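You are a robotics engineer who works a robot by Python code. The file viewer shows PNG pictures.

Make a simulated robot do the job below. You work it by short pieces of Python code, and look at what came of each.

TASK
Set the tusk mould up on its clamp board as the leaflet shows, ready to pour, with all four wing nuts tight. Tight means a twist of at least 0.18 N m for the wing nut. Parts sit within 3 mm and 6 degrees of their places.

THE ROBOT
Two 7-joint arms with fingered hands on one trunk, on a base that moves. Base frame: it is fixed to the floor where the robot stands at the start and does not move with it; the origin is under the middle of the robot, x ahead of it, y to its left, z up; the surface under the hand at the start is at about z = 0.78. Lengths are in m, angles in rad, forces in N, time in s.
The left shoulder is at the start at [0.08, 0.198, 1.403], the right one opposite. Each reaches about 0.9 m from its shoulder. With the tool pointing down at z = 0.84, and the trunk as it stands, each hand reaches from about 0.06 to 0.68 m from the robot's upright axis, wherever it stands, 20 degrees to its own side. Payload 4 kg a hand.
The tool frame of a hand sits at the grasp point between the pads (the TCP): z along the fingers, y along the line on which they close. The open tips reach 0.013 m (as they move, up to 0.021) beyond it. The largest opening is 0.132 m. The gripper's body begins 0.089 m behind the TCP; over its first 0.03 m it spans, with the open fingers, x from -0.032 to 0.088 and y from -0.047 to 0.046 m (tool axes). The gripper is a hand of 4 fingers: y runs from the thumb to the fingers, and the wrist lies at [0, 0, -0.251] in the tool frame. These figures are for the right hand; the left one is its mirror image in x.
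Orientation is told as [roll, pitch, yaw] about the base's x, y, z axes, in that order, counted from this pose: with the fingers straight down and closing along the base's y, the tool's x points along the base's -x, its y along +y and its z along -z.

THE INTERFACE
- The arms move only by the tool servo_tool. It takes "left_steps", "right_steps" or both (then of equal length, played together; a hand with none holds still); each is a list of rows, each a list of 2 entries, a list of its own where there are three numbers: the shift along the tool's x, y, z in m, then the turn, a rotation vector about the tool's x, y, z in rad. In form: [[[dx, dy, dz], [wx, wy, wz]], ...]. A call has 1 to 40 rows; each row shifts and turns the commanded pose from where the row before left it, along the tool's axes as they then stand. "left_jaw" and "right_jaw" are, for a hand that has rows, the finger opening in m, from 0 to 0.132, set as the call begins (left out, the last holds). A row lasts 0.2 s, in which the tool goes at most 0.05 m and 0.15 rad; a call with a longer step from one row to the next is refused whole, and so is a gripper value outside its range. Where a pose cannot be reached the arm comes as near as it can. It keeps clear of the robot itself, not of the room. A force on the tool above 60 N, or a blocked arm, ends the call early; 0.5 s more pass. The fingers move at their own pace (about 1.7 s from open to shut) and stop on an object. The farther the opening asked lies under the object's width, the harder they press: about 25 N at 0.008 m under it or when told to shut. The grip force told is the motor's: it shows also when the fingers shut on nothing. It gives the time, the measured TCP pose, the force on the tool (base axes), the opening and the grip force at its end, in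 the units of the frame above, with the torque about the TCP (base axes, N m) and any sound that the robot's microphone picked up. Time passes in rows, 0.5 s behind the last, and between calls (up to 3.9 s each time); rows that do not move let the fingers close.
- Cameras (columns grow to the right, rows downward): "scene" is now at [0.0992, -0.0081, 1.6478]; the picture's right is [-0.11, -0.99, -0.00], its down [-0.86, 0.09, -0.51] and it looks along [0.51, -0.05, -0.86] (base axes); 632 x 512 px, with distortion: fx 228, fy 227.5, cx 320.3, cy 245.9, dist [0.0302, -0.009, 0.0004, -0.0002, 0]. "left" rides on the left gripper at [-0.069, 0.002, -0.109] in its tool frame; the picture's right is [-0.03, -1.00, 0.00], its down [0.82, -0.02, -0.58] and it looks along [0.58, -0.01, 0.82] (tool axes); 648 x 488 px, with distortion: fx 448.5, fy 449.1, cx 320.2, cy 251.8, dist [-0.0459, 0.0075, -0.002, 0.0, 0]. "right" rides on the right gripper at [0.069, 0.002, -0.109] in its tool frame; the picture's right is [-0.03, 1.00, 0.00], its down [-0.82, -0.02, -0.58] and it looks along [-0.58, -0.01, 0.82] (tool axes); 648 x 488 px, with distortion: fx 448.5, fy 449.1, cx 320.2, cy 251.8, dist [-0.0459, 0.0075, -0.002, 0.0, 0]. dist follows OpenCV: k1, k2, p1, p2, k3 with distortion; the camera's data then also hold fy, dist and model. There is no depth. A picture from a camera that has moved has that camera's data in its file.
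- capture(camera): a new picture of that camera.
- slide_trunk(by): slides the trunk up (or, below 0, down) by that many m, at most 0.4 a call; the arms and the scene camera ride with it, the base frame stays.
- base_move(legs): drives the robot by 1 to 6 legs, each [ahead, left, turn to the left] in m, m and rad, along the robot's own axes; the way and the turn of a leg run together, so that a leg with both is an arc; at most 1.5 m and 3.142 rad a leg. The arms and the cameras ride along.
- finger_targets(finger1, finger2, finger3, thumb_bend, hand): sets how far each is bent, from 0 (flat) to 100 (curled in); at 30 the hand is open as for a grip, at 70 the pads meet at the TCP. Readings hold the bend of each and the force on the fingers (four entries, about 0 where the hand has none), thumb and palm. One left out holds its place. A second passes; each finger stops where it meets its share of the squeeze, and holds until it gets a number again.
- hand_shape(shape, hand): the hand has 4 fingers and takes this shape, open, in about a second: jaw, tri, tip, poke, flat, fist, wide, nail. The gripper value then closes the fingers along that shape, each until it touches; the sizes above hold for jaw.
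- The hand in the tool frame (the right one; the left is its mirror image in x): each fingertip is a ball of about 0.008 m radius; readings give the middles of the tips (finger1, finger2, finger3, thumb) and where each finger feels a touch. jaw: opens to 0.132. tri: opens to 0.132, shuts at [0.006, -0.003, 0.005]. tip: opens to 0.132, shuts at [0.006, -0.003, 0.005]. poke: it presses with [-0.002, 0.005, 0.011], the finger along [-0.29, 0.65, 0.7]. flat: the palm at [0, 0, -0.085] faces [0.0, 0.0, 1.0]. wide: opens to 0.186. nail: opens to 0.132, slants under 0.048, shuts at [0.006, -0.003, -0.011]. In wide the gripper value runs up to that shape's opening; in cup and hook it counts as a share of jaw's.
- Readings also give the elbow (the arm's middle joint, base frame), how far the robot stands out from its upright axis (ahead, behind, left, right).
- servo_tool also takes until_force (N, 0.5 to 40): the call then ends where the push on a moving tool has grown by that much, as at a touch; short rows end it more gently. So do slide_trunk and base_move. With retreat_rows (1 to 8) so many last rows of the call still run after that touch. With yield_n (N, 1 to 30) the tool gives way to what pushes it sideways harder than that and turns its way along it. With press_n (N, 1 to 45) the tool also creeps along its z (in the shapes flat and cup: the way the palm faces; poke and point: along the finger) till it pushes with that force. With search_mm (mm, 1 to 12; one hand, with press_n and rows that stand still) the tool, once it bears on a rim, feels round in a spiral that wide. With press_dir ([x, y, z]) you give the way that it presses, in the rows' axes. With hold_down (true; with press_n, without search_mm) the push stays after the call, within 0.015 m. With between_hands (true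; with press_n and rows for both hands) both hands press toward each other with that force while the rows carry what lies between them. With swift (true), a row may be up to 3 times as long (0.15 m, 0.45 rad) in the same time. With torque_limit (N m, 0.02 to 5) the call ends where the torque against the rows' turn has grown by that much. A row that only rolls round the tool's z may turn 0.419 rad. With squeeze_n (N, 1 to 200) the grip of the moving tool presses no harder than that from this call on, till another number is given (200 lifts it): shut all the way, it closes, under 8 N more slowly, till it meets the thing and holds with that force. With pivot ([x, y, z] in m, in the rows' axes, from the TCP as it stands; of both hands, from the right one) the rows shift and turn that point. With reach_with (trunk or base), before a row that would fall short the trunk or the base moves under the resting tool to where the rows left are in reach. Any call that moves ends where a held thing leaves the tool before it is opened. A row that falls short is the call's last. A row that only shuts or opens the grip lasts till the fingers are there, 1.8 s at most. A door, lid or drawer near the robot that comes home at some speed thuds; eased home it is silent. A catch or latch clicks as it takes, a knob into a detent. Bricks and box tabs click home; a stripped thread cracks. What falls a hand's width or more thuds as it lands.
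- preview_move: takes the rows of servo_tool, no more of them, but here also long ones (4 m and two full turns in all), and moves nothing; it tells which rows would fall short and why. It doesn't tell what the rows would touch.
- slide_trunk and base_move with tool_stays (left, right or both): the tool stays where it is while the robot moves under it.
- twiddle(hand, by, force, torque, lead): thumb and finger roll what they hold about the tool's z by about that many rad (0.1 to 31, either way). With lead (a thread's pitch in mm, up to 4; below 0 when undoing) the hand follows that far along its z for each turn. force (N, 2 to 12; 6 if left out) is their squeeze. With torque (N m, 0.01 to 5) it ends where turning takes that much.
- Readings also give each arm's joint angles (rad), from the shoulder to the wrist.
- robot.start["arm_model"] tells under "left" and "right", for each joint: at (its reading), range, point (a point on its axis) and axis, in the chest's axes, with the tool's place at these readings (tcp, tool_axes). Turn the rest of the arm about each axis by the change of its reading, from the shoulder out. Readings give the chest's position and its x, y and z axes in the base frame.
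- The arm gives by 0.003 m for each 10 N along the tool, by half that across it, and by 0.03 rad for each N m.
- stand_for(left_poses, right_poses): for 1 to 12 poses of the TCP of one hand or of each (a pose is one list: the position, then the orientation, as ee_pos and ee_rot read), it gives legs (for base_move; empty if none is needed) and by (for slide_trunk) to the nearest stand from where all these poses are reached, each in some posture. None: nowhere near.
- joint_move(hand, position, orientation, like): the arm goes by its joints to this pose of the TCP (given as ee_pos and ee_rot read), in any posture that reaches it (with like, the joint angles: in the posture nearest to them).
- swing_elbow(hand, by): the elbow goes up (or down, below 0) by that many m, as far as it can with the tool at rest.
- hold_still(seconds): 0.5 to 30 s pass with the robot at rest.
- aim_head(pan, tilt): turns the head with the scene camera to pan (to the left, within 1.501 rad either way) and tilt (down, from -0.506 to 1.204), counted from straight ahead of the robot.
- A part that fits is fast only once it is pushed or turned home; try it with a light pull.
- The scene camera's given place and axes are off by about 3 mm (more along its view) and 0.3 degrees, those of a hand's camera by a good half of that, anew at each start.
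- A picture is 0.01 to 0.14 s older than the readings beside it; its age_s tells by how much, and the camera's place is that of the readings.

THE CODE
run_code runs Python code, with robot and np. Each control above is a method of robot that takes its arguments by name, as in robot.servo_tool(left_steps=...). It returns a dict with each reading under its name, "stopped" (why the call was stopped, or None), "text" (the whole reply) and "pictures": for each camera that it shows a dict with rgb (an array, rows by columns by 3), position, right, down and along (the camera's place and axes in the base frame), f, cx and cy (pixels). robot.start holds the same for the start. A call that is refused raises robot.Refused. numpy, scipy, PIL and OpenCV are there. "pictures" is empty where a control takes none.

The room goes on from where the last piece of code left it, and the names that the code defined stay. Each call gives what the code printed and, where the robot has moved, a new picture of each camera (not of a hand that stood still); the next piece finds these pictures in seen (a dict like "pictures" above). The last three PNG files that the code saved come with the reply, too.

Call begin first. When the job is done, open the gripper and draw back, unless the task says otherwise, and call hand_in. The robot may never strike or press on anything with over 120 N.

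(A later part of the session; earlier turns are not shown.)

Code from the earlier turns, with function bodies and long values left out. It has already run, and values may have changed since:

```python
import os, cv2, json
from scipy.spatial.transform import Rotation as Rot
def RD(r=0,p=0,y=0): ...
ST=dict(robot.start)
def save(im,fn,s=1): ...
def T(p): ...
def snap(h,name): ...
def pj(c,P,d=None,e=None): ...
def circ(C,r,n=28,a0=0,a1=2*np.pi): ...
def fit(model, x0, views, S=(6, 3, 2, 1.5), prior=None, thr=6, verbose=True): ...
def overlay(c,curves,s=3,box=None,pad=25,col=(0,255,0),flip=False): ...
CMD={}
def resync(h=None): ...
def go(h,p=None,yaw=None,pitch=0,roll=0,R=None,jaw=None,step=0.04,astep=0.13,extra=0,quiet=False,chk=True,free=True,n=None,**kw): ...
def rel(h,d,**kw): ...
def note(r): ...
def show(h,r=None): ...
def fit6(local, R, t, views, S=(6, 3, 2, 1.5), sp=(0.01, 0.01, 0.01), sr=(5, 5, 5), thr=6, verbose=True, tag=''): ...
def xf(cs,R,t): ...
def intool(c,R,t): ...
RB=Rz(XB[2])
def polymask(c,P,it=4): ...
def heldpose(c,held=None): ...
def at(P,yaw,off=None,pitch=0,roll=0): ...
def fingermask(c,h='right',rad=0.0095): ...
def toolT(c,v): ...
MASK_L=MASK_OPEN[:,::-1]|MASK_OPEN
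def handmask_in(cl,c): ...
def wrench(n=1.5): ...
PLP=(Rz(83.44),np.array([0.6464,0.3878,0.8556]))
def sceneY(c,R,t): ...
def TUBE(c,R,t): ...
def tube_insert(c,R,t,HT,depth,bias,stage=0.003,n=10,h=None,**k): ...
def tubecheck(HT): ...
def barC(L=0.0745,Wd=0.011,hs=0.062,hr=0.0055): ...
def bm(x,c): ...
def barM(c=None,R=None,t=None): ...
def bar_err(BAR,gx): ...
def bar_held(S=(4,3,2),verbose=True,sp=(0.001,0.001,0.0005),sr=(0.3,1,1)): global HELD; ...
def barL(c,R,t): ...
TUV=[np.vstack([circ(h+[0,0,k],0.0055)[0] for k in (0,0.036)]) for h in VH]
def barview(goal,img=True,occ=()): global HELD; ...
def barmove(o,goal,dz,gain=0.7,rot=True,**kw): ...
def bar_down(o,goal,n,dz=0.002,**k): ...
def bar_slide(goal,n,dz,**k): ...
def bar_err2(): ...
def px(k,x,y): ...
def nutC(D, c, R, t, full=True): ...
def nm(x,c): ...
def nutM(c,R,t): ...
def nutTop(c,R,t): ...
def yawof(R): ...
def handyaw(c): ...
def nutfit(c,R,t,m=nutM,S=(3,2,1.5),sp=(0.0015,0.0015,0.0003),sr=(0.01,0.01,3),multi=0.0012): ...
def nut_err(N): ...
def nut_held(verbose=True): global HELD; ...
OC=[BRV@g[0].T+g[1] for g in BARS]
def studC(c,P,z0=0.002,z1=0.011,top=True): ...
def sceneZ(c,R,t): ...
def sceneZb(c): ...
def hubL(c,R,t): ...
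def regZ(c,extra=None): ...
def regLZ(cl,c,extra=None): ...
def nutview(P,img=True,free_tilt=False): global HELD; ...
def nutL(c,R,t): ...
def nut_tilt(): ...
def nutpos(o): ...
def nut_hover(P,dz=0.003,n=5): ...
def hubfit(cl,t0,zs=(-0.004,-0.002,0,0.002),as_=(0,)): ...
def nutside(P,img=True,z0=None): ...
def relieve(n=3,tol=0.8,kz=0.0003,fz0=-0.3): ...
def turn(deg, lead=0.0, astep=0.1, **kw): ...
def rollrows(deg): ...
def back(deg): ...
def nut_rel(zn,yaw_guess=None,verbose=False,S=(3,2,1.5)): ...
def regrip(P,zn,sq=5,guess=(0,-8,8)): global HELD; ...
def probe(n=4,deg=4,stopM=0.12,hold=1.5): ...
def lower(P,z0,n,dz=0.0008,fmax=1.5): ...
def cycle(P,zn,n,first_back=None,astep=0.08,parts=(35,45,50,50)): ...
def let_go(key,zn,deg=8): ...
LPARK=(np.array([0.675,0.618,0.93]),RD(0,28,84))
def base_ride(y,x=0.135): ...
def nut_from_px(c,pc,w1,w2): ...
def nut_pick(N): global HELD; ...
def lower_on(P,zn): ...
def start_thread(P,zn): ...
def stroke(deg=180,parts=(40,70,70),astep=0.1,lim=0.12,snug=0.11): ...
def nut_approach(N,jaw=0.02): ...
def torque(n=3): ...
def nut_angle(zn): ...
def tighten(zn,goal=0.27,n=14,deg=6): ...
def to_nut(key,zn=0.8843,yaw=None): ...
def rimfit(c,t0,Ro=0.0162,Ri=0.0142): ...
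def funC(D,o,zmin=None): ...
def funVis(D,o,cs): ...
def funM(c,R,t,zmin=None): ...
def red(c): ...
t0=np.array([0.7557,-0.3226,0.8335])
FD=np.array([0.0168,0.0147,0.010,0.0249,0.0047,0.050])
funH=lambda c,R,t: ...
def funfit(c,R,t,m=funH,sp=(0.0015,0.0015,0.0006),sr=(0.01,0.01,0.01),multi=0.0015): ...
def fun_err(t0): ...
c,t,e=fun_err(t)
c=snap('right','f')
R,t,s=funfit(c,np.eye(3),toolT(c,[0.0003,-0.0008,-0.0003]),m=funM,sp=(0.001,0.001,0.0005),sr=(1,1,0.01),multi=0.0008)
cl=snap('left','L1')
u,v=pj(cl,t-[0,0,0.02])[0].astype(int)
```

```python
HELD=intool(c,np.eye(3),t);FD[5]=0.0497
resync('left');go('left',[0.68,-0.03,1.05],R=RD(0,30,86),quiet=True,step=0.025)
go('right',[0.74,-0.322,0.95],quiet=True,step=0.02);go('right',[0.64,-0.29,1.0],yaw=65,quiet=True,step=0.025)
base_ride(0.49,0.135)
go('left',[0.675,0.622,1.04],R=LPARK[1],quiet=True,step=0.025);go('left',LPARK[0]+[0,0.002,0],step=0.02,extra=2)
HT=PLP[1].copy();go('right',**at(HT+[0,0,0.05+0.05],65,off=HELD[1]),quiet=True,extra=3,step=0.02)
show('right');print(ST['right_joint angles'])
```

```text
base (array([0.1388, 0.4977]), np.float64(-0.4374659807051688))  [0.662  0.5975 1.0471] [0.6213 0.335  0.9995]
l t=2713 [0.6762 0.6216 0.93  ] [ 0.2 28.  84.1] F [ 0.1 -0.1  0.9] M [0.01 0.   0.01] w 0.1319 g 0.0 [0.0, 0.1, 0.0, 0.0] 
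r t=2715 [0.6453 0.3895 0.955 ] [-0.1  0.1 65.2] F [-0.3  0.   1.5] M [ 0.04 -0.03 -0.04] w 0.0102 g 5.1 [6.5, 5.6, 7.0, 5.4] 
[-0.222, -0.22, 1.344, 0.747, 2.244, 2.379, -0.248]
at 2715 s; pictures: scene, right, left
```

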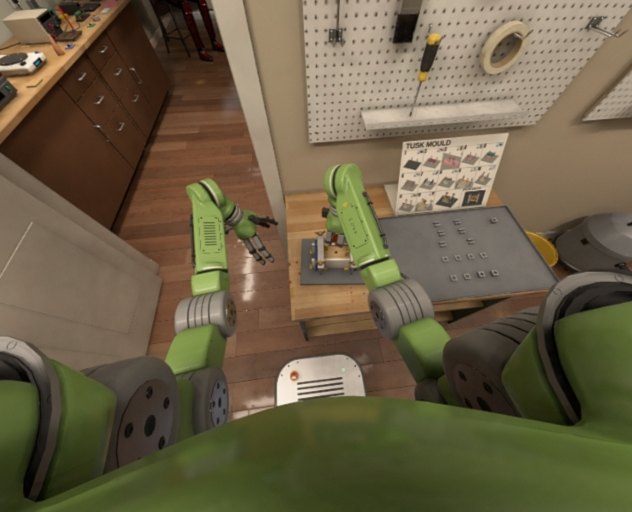

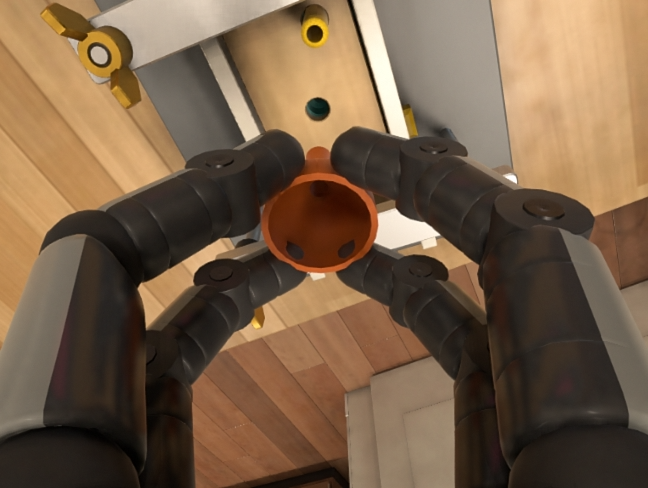

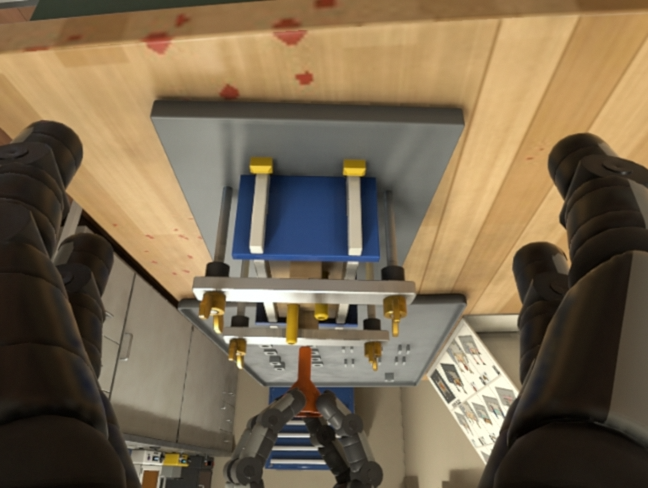

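```python
FH_=FD[5]
FUNV=np.vstack([circ([0,0,0],0.0175)[0],circ([0,0,-0.01],0.0175)[0]]);FUNS=np.vstack([circ([0,0,-0.02],0.0052)[0],circ([0,0,-0.05],0.0052)[0]])
def funview(img=True,zcut=0.866):
    global HELD
    c=snap('right','f');c['mask']=fingermask(c,rad=0.0082);R,t=heldpose(c)
    mR=lambda c,R,t: funM(c,R,t,zmin=None if t[2]-FH_>HT[2]+0.001 else -0.036)
    R,t=fit6(mR,R,t,[c],S=(3,2,1.5),sp=(0.0005,0.0005,0.0001),sr=(0.3,0.3,0.01),thr=3,verbose=False);hp=intool(c,R,t)
    ex=lambda c:polymask(c,FUNV@R.T+t,2)|polymask(c,FUNS@R.T+t,1)
    c=regZ(c,ex(c));R,t=heldpose(c,hp)
    c['mask']=fingermask(c,rad=0.0082)|ex(c)
    xh=fit(lambda x,c:[circ([x[0],x[1],HT[2]],0.0056,28)],HT[:2],[c],S=(2.5,1.5),thr=4,prior=[0.001,0.001],verbose=False)
    cl=snap('left','L1');cl=regLZ(cl,c,ex(cl))
    cl['mask']=MASK_L|handmask_in(cl,c)|polymask(cl,OC[1],1)|polymask(cl,TUV[1],1)
    c['mask']=fingermask(c,rad=0.0082)
    Rl,tl=fit6(funM,R,t,[red(cl)],S=(3,2,1.5),sp=(0.001,0.00001,0.001),sr=(0.01,1.5,0.01),thr=3,verbose=False)
    f=lambda p:(RB.T@p*1000).round(1);bot=t+R@[0,0,-FH_];bl=tl+Rl@[0,0,-FH_];H=np.array([*xh,HT[2]])
    print('right: top',f(t-HT),'bot',f(bot-HT),'hole',f(H-HT)[:2],'| left: top',f(tl-HT),'bot',f(bl-HT),'hp',(hp[1]*1000).round(1),ST['right_finger forces'][:3]);HELD=hp
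    if img:
        u,v=pj(cl,t+R@[0,0,-0.025])[0].astype(int)
        save(np.hstack([overlay(c,xf(mR(c,R,t),R,t)+[circ(H,0.0056,20)],4,box=[240,100,400,280]),overlay(cl,xf(funM(cl,Rl,tl),Rl,tl)+[circ(HT,0.0056,12)],6,box=[u-55,v-60,u+55,v+60],flip=True)]),'a.png')
    return dict(c=c,cl=cl,R=R,t=t,Rl=Rl,tl=tl,bot=bot,bl=bl,H=H)
rel('right',[0,0,-0.028],step=0.008,extra=3,quiet=True)
o=funview()
```

```text
right: top [ 0.8  4.  70.4] bot [ 2.   4.4 20.7] hole [-0.3  0. ] | left: top [ 0.8  4.  70. ] bot [ 2.6  4.5 20.3] hp [ 0.5 -0.6 -0.4] [6.8, 5.6, 7.1]
at 2716 s; pictures: scene, right, a.png
```

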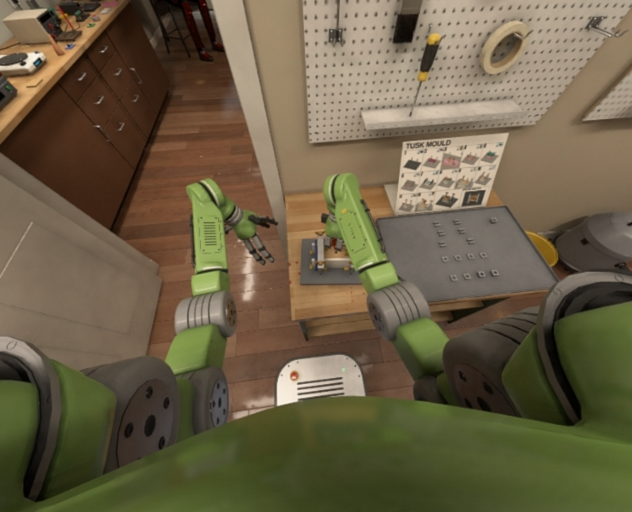

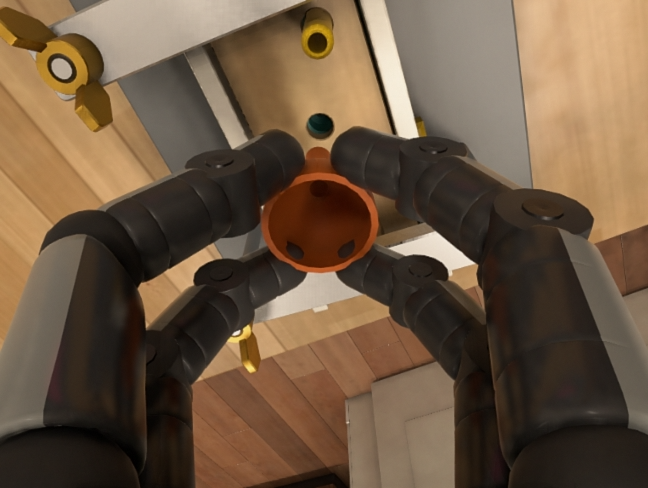

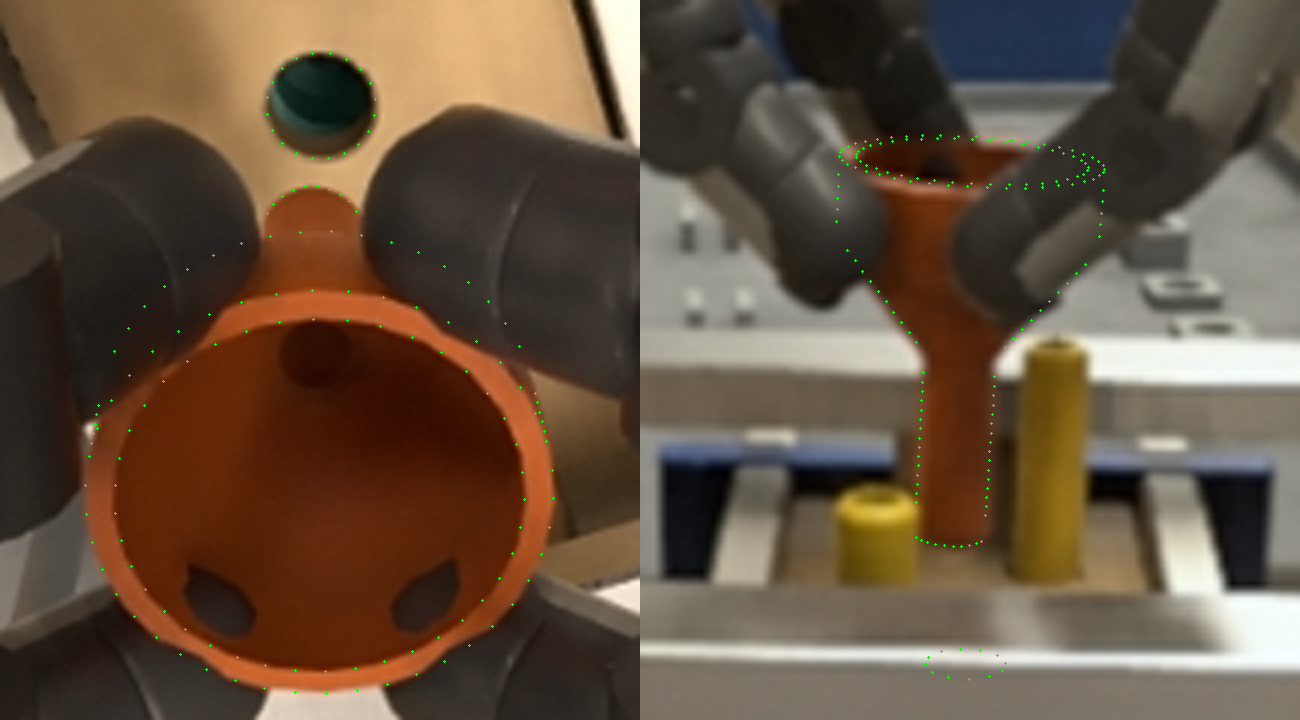

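```python
def fun_est(o):
    b=RB.T@(o['bot']-HT);l=RB.T@(o['bl']-HT);tr=RB.T@(o['t']-HT);tl=RB.T@(o['tl']-HT);h=RB.T@(o['H']-HT)
    bot=np.array([(b[0]-h[0]+l[0]+0.0003)/2,b[1]-h[1],(b[2]+l[2])/2]);top=np.array([(tr[0]-h[0]+tl[0]+0.0003)/2,tr[1]-h[1],(tr[2]+tl[2])/2]);return bot,top
bot,top=fun_est(o);ax=(top-bot)/np.linalg.norm(top-bot);Q=Rot.from_rotvec(RB@np.cross(ax,[0,0,1])).as_matrix()
GOAL=np.array([-0.0004,0,0])
go('right',CMD['right'][0]+RB@(np.r_[(GOAL-top)[:2]*0.9,-0.008]),R=Q@CMD['right'][1],step=0.003,extra=3,quiet=True,free=False)
o=funview();print(np.array(fun_est(o))*1000)
```

```text
right: top [-1.2 -2.2 63.9] bot [-1.4 -2.3 14.2] hole [-0.3 -0. ] | left: top [-0.5 -2.1 63.8] bot [-1.6 -2.4 14.2] hp [ 0.5 -0.4 -0.4] [6.3, 5.4, 6.7]
[[-1.1539 -2.3153 14.1723]
 [-0.5484 -2.1947 63.8658]]
at 2718 s; pictures: scene, right, a.png
```

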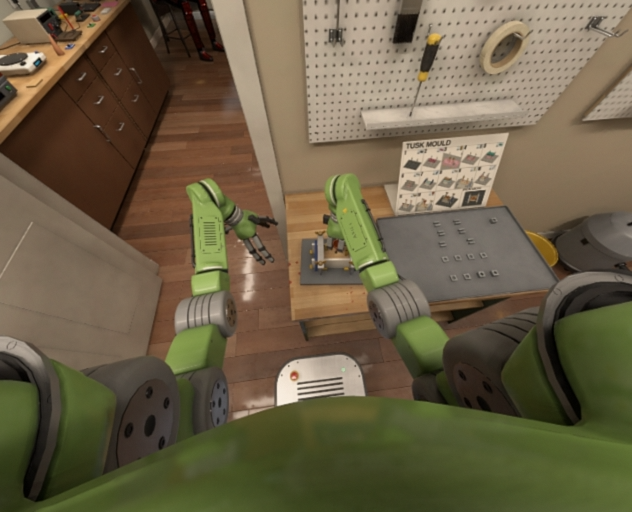

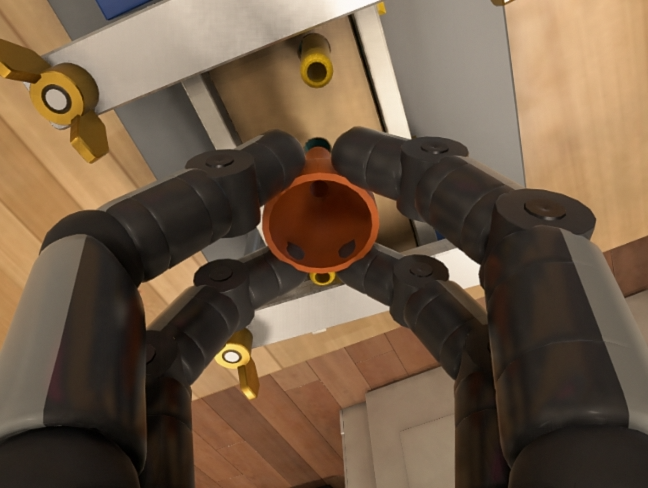

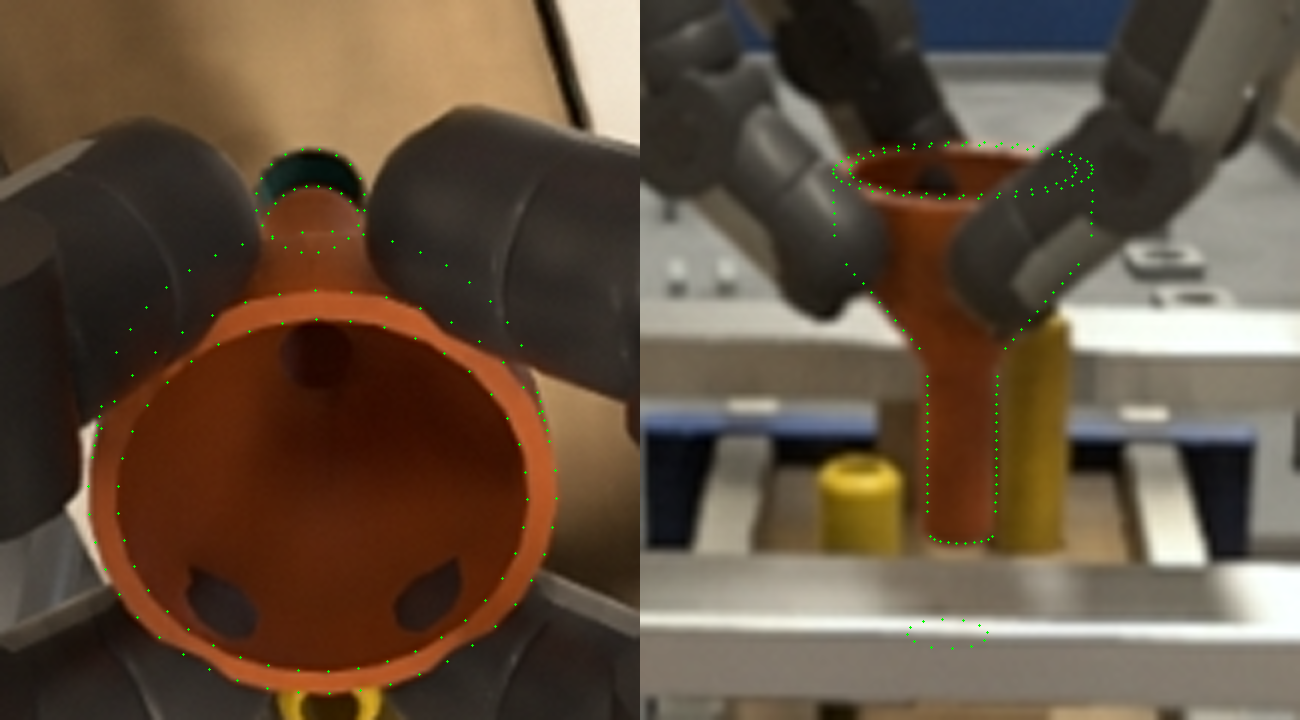

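```python
for i,zt in enumerate((0.011,0.008,0.005,0.003,0.003,0.003)):
    bot,top=fun_est(o);e=GOAL-bot
    if i>=4 and np.abs(e[:2]).max()<0.0004: break
    rel('right',RB@np.r_[e[:2]*0.6,(zt-bot[2])*0.9],step=0.0015,extra=2,quiet=True,free=False)
    o=funview()
print(np.array(fun_est(o))*1000)
```

```text
right: top [-0.  -0.6 60.7] bot [-0.3 -0.5 11. ] hole [-0.2  0. ] | left: top [-0.1 -0.6 59.5] bot [-0.4 -0.5  9.8] hp [ 0.4 -0.6 -0.4] [6.7, 5.6, 7.3]
right: top [-0.  -0.9 58.4] bot [-0.5 -0.7  8.7] hole [-0.3 -0. ] | left: top [-0.3 -0.9 57.3] bot [-0.9 -0.8  7.6] hp [ 0.4 -0.6 -0.4] [6.7, 5.6, 7.3]
right: top [ 0.5  0.2 55.2] bot [0.3 0.3 5.5] hole [-0.2  0. ] | left: top [ 1.5  0.3 55.2] bot [1.4 0.4 5.5] hp [ 0.5 -0.5 -0.4] [6.7, 5.6, 7.2]
right: top [-1.1 -1.5 53.2] bot [-1.3 -1.3  3.5] hole [0.2 0.1] | left: top [-1.1 -1.5 51.9] bot [-1.2 -1.3  2.2] hp [ 0.4 -0.7 -0.4] [6.7, 5.8, 7.0]
right: top [-1.   0.2 53.5] bot [-1.3  0.3  3.8] hole [-0.3  0.1] | left: top [-1.   0.2 52.5] bot [-1.2  0.3  2.8] hp [ 0.4 -0.6 -0.5] [6.7, 5.7, 7.1]
right: top [-1.   0.1 53.5] bot [-1.4  0.3  3.8] hole [-0.3  0. ] | left: top [-1.1  0.1 53.2] bot [-1.6  0.3  3.5] hp [ 0.4 -0.7 -0.5] [6.7, 5.8, 7.1]
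[[-1.1807  0.2889  3.6629]
 [-0.7927  0.0779 53.361 ]]
at 2726 s; pictures: scene, right, a.png
```

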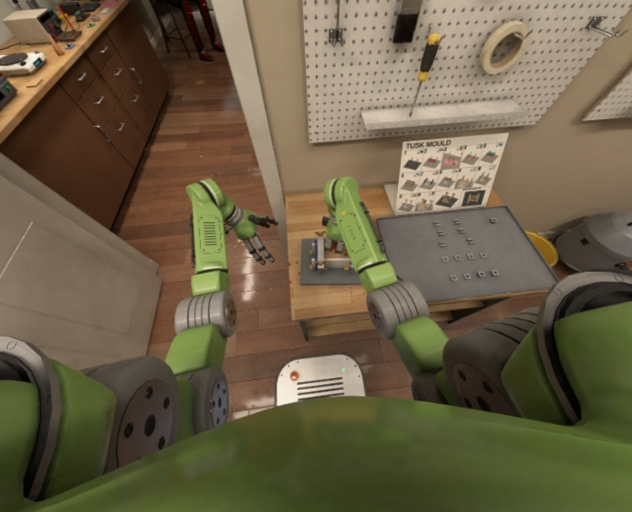

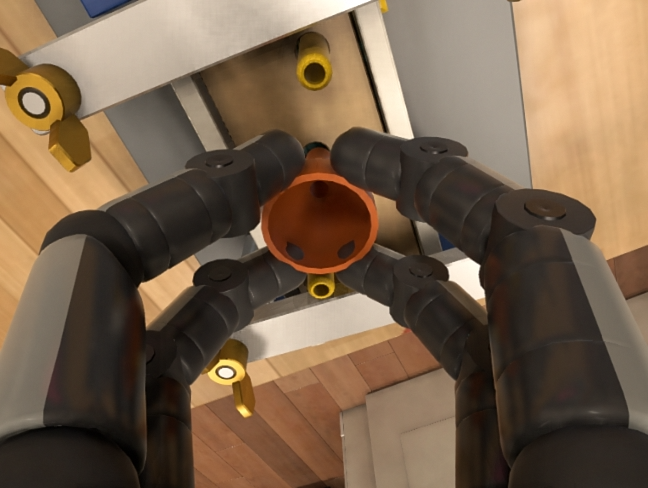

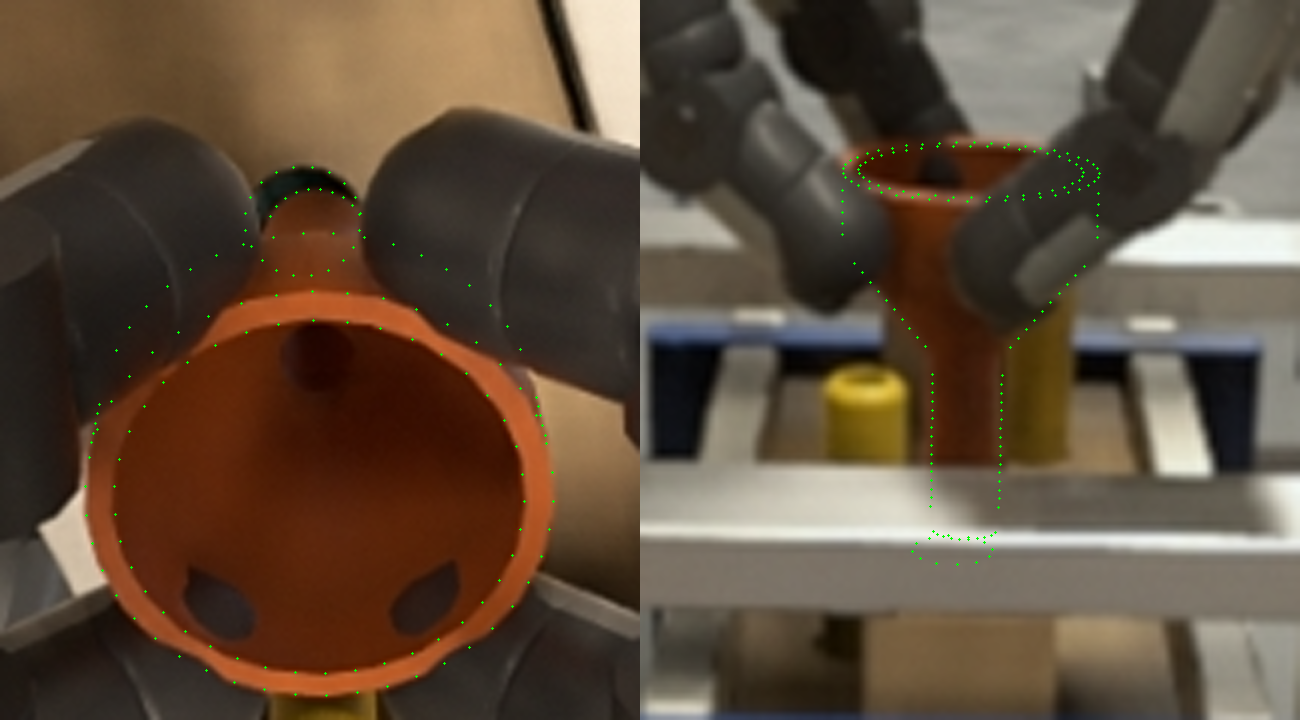

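```python
def fun_down(n,dz=0.0015,first_lat=True):
    global o
    for i in range(n):
        bot,top=fun_est(o);e=(GOAL-bot)[:2] if bot[2]>-0.002 else (GOAL-top)[:2]
        lat=e*0.4*(np.abs(e)>0.0004)*(first_lat or i>0)
        r=rel('right',RB@np.r_[lat,-dz],step=0.0008,extra=2,quiet=True,free=False,chk=False)
        o=funview();F,M=wrench(0.8);print('   F',F.round(1))
        if r['stopped'] or np.abs(F-[0,0,-0.2]).max()>1.5: return False
    return True
fun_down(4,first_lat=False)
```

```text
right: top [-1.1 -1.7 51.8] bot [-1.8 -2.1  2.1] hole [0. 0.] | left: top [-1.  -1.7 50.2] bot [-1.2 -2.   0.5] hp [ 0.5 -0.6 -0.5] [7.0, 5.7, 7.3]
   F [-0.2 -0.  -0.2]
right: top [-0.   0.3 49.9] bot [-0.8 -0.1  0.2] hole [0. 0.] | left: top [-0.4  0.3 48.1] bot [-1.4 -0.1 -1.6] hp [ 0.8 -1.  -0.5] [2.2, 2.1, 1.9]
   F [-0.  -0.3  0. ]
right: top [-0.1 -1.  48.9] bot [-0.9 -1.4 -0.8] hole [0. 0.] | left: top [-0.2 -1.  48.9] bot [-0.7 -1.4 -0.8] hp [ 0.7 -0.9 -0.5] [1.7, 3.4, 2.3]
   F [0.  0.7 0.3]
right: top [-0.3  1.4 47.8] bot [-1.   0.9 -1.8] hole [0. 0.] | left: top [ 1.7  1.6 47.8] bot [ 1.   1.2 -1.9] hp [ 0.7 -0.6 -0.5] [2.2, 3.2, 3.0]
   F [-0.1 -0.  -0. ]
at 2734 s; pictures: scene, right, a.png
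```

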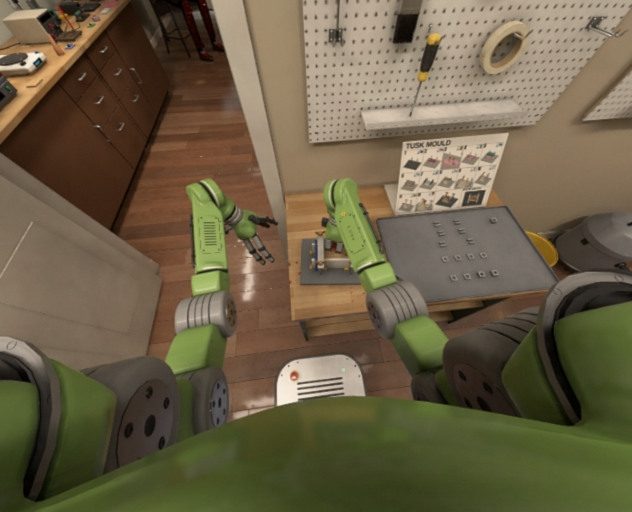

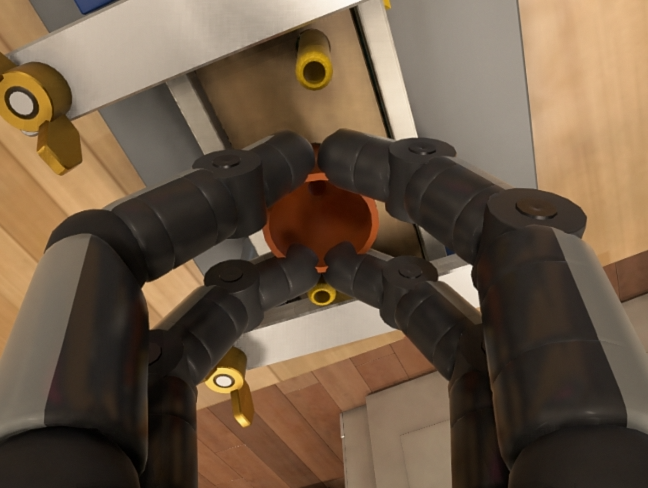

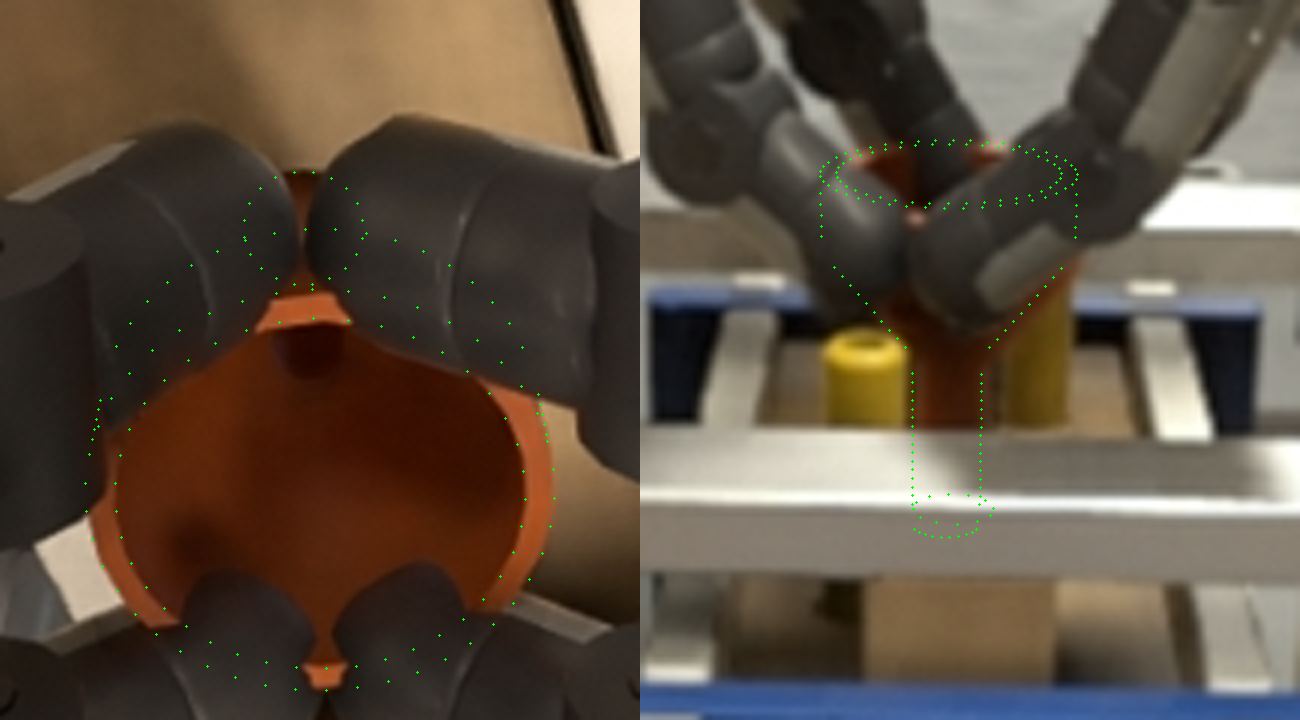

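```python
print(ST['text'][:1800])
c=snap('right','f');cl=snap('left','L1');u,v=pj(cl,HT+[0,0,0.035])[0].astype(int)
save(np.hstack([cv2.resize(c['rgb'][120:300,235:405],None,fx=5,fy=5,interpolation=cv2.INTER_CUBIC),cv2.resize(np.clip(cl['rgb'][v-45:v+45,u-45:u+45][::-1,::-1]*1.5,0,255).astype(np.uint8),None,fx=10,fy=10,interpolation=cv2.INTER_CUBIC)]),'a.png')
```

```text
time: 2733.5
left_ee_pos: [0.8034, 0.4453, 0.93]
left_ee_rot: [0.003, 0.489, 1.23]
left_ft_force: [0.2, -0.8, -0.5]
left_mean force: [-0.12, 0.01, -0.06]
left_wrist_torque: [0.0, -0.03, 0.03]
left_grip_width: 0.1319
left_grasp_force: 0.1
left_shape: jaw
left_bend: [30.0, 30.0, 30.0, 30.0]
left_finger forces: [0.1, 0.1, 0.0, 0.1, 0.0, 0.0]
left_fingertips: [[-0.0186, 0.0734, 0.0066], [0.0186, 0.0736, 0.0062], [0.0183, -0.0736, 0.0053], [-0.0177, -0.0737, 0.0052]]
left_joint angles: [0.105, 0.038, 0.878, 0.897, 2.733, 2.403, -0.974]
left_elbow: [0.5415, 0.599, 1.1158]
right_ee_pos: [0.7201, 0.2254, 0.9027]
right_ee_rot: [0.024, 0.019, 0.899]
right_ft_force: [0.4, 0.0, 0.0]
right_mean force: [-0.07, 0.0, -0.04]
right_wrist_torque: [0.02, -0.02, -0.04]
right_grip_width: 0.0095
right_grasp_force: 5.3
right_shape: jaw
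right_bend: [71.0, 71.0, 70.0, 67.0]
right_finger forces: [2.3, 3.5, 2.8, 0.0, 3.1, 0.0]
right_fingertips: [[0.0183, 0.0078, 0.0023], [-0.0174, 0.0056, 0.0035], [-0.0181, -0.0094, 0.0025], [0.018, -0.0099, 0.0036]]
right_touch: [[0.0163, 0.0049, 0.004], [-0.0141, 0.0064, 0.0091], [-0.0152, -0.0061, 0.0045], [0.0157, -0.0079, 0.0053]]
right_joint angles: [-0.218, -0.161, 1.173, 0.756, 2.332, 2.25, -0.164]
right_elbow: [0.4172, 0.2337, 1.1278]
trunk travel left (down, up): [-0.765, 0.075]
robot x, y, heading: [0.2519, 0.4511, -0.245]
stands out: [0.62, 0.275, 0.303, 0.278]
chest position: [0.2574, 0.4492, 1.3558]
chest axes: [[0.9699, -0.2434, -0.0024], [0.2434, 0.9699, -0.0003], [0.0024, -0.0003, 1.0]]
head pan, tilt: [-0.108, 1.035]
at 2734 s; pictures: a.png
```

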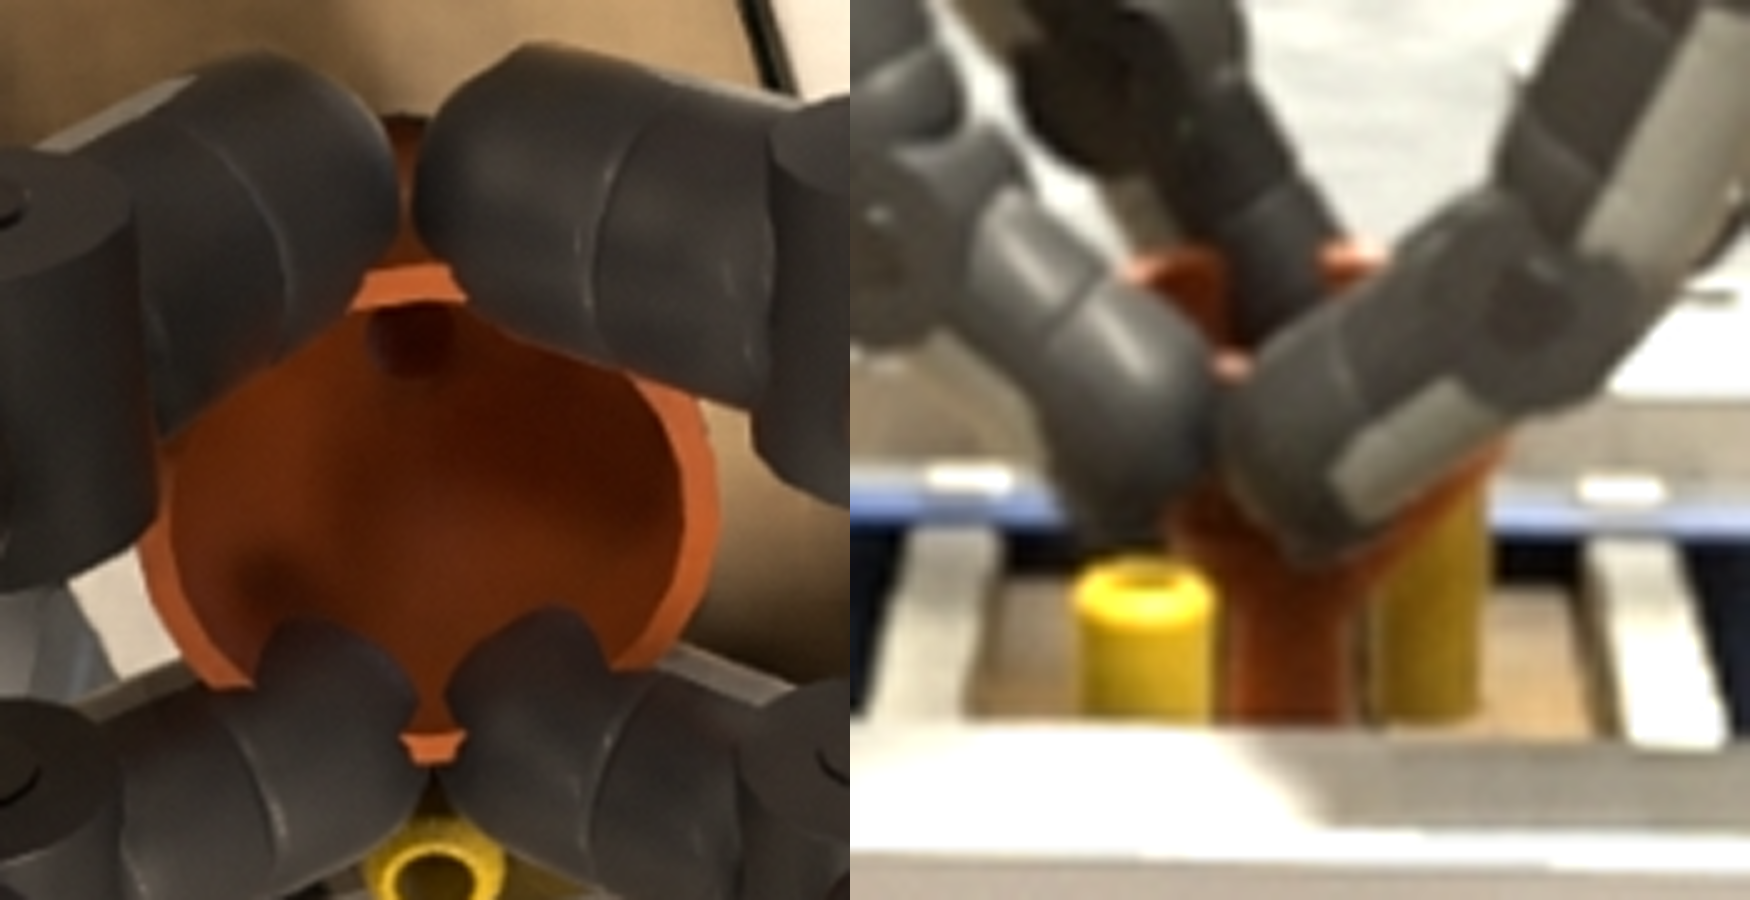

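```python
def fun_feel(n,dz=0.0013,fmax=1.2):
    global o
    for i in range(n):
        r=rel('right',[0,0,-dz],step=0.0007,extra=2,quiet=True,free=False,chk=False);note(r)
        o=funview();F,M=wrench(0.8);print('   F',F.round(1),'tcp z',T(ST['right_ee_pos'])[2].round(4))
        if r['stopped'] or np.abs(F-[0,0,-0.1]).max()>fmax: return False
    return True
fun_feel(4)
```

```text
right: top [-0.5  1.2 46.2] bot [-1.2  0.8 -3.5] hole [0. 0.] | left: top [-0.4  1.2 46.2] bot [ 0.   0.9 -3.5] hp [ 0.5 -0.4 -0.5] [2.5, 3.6, 2.2]
   F [ 0.1 -0.  -0.2] tcp z 0.9013
right: top [-0.6 -0.5 45.4] bot [-1.3 -1.  -4.3] hole [0. 0.] | left: top [-0.5 -0.5 45.4] bot [ 0.  -0.8 -4.3] hp [ 1.2 -0.5 -0.4] [2.1, 4.3, 2.9]
   F [-0.1  0.2  0.2] tcp z 0.9008
right: top [-0.5  0.3 44.4] bot [-1.2 -0.2 -5.3] hole [0. 0.] | left: top [-0.   0.4 44.3] bot [-0.5 -0.1 -5.4] hp [ 1.2 -0.5 -0.4] [2.7, 3.6, 2.4]
   F [-0.1 -0.2  0.2] tcp z 0.8986
right: top [-0.5 -0.1 43.3] bot [-1.2 -0.7 -6.4] hole [0. 0.] | left: top [-0.  -0.  43.2] bot [-0.5 -0.6 -6.5] hp [ 1.2 -0.6 -0.4] [2.8, 3.5, 2.3]
   F [ 0.1 -0.4  0.1] tcp z 0.8989
at 2742 s; pictures: scene, right, a.png
```

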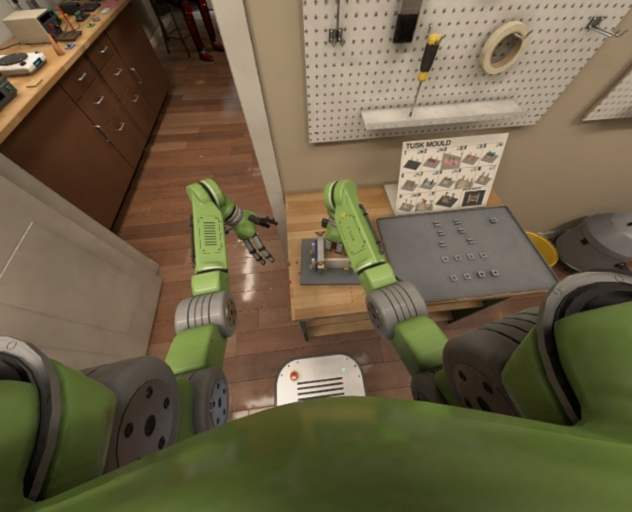

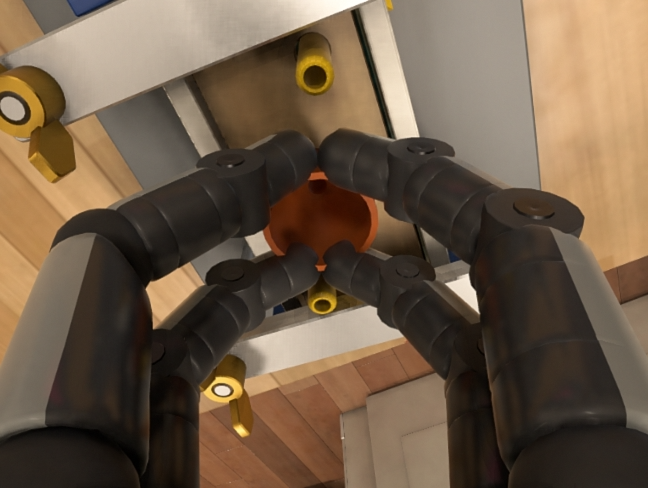

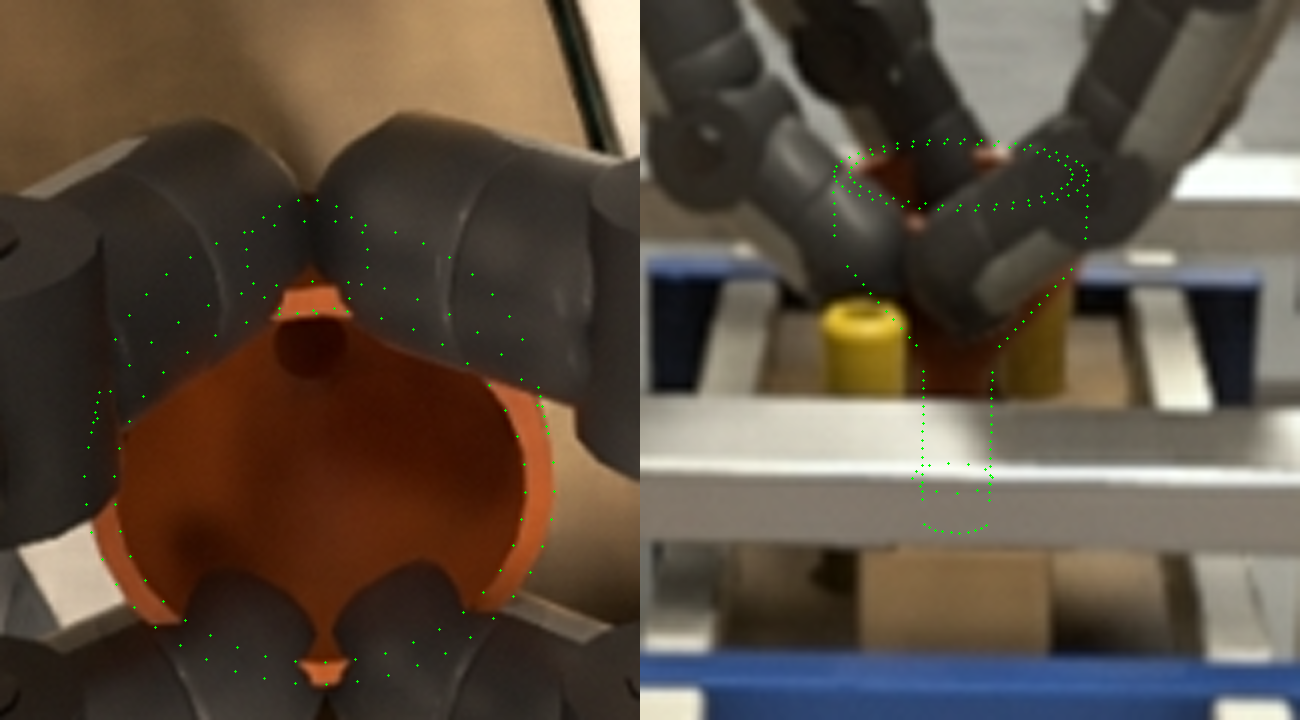

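```python
fun_feel(6)
```

```text
right: top [-0.5  1.2 42.7] bot [-1.2  0.7 -7. ] hole [0. 0.] | left: top [ 0.1  1.2 42.7] bot [-0.4  0.8 -7. ] hp [ 1.3 -0.6 -0.4] [2.8, 3.0, 2.5]
   F [-0.   0.2  0. ] tcp z 0.8974
right: top [-0.6 -0.2 40.5] bot [-1.3 -0.7 -9.2] hole [0. 0.] | left: top [-0.7 -0.2 40.5] bot [-1.5 -0.8 -9.2] hp [ 1.2 -0.5 -0.4] [2.8, 3.0, 2.6]
   F [-0.2  0.2 -0.3] tcp z 0.8961
right: top [-0.8 -0.7 38.3] bot [ -1.5  -1.3 -11.3] hole [0. 0.] | left: top [-0.8 -0.7 38.3] bot [ -1.5  -1.3 -11.3] hp [ 1.3 -0.5 -0.4] [2.7, 3.2, 2.6]
   F [-0.  -0.2 -0.1] tcp z 0.8956
right: top [-1.5 -1.2 38.1] bot [ -2.2  -1.7 -11.6] hole [0. 0.] | left: top [-1.5 -1.2 38.1] bot [ -2.2  -1.7 -11.6] hp [ 1.3 -0.5 -0.4] [3.0, 3.8, 2.3]
   F [ 0.4 -0.1 -0. ] tcp z 0.8943
right: top [-1.5 -1.2 36.5] bot [ -2.1  -1.7 -13.2] hole [0. 0.] | left: top [-1.5 -1.2 40.7] bot [-2.1 -1.7 -9. ] hp [ 1.3 -0.7 -0.4] [2.9, 3.9, 2.2]
   F [ 0.6 -0.2 -0. ] tcp z 0.892
right: top [-0.5 -1.1 35.1] bot [ -1.2  -1.7 -14.6] hole [0. 0.] | left: top [-0.5 -1.1 35.1] bot [ -1.2  -1.7 -14.6] hp [ 1.2 -0.7 -0.4] [2.8, 3.6, 2.2]
   F [-0.3  0.2  0.5] tcp z 0.8909
at 2754 s; pictures: scene, right, a.png
```

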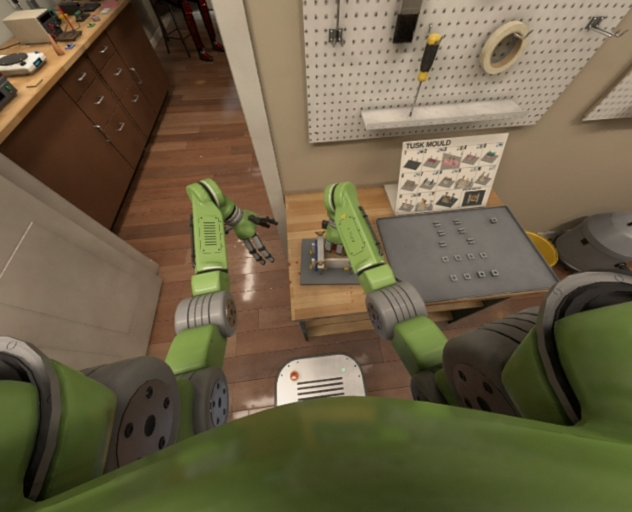

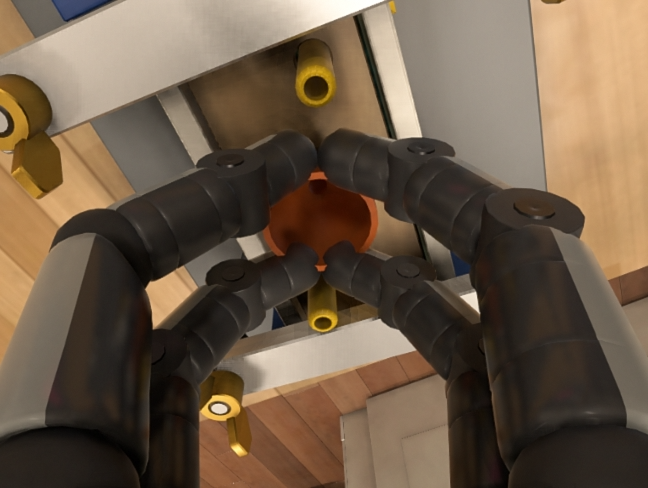

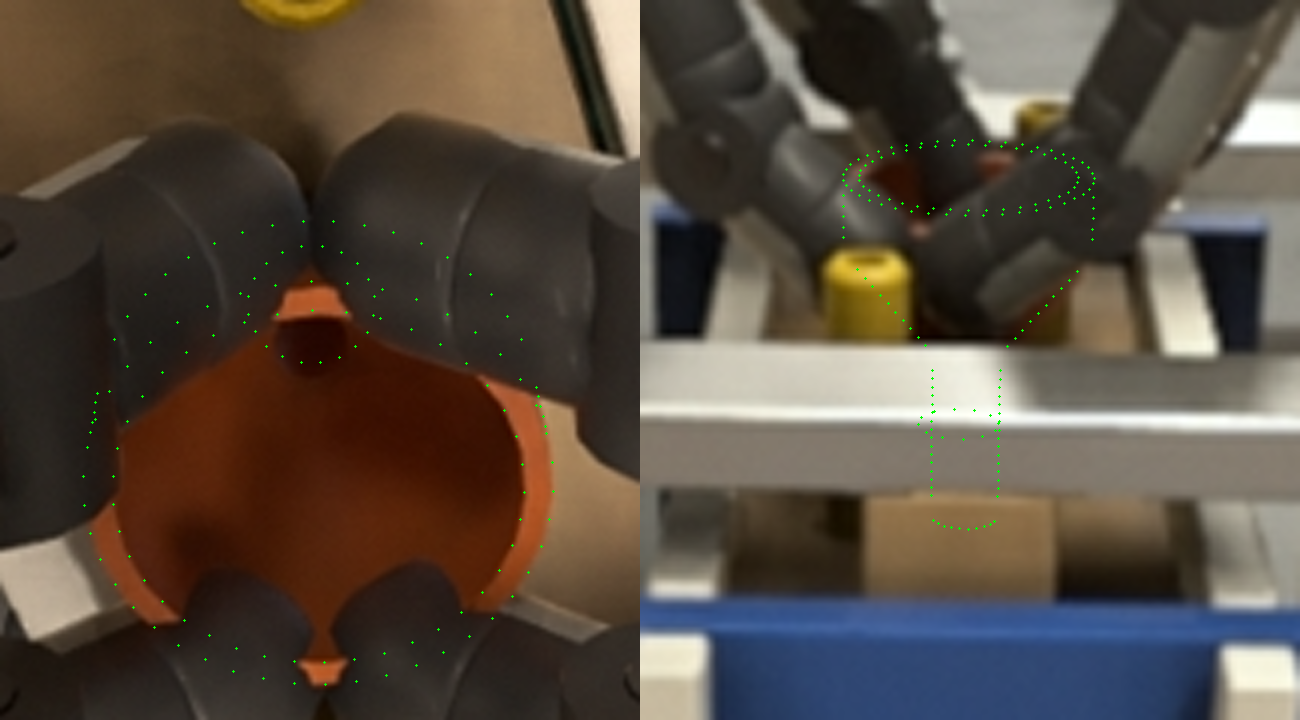

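```python
fun_feel(5,dz=0.001,fmax=1.4)
```

```text
right: top [ 0.2 -1.  34.1] bot [ -0.5  -1.6 -15.6] hole [0. 0.] | left: top [ 0.2 -1.  34.1] bot [ -0.5  -1.6 -15.6] hp [ 0.5 -1.  -0.5] [3.1, 2.3, 3.0]
   F [-0.  -0.1  0.9] tcp z 0.8894
right: top [ 0.7 -0.7 34.1] bot [  0.1  -1.2 -15.6] hole [0. 0.] | left: top [ 0.7 -0.7 34.1] bot [  0.1  -1.2 -15.6] hp [ 0.5 -1.4 -0.5] [4.5, 6.0, 3.4]
   F [-0.6 -0.   1.5] tcp z 0.8888
at 2758 s; pictures: scene, right, a.png
```

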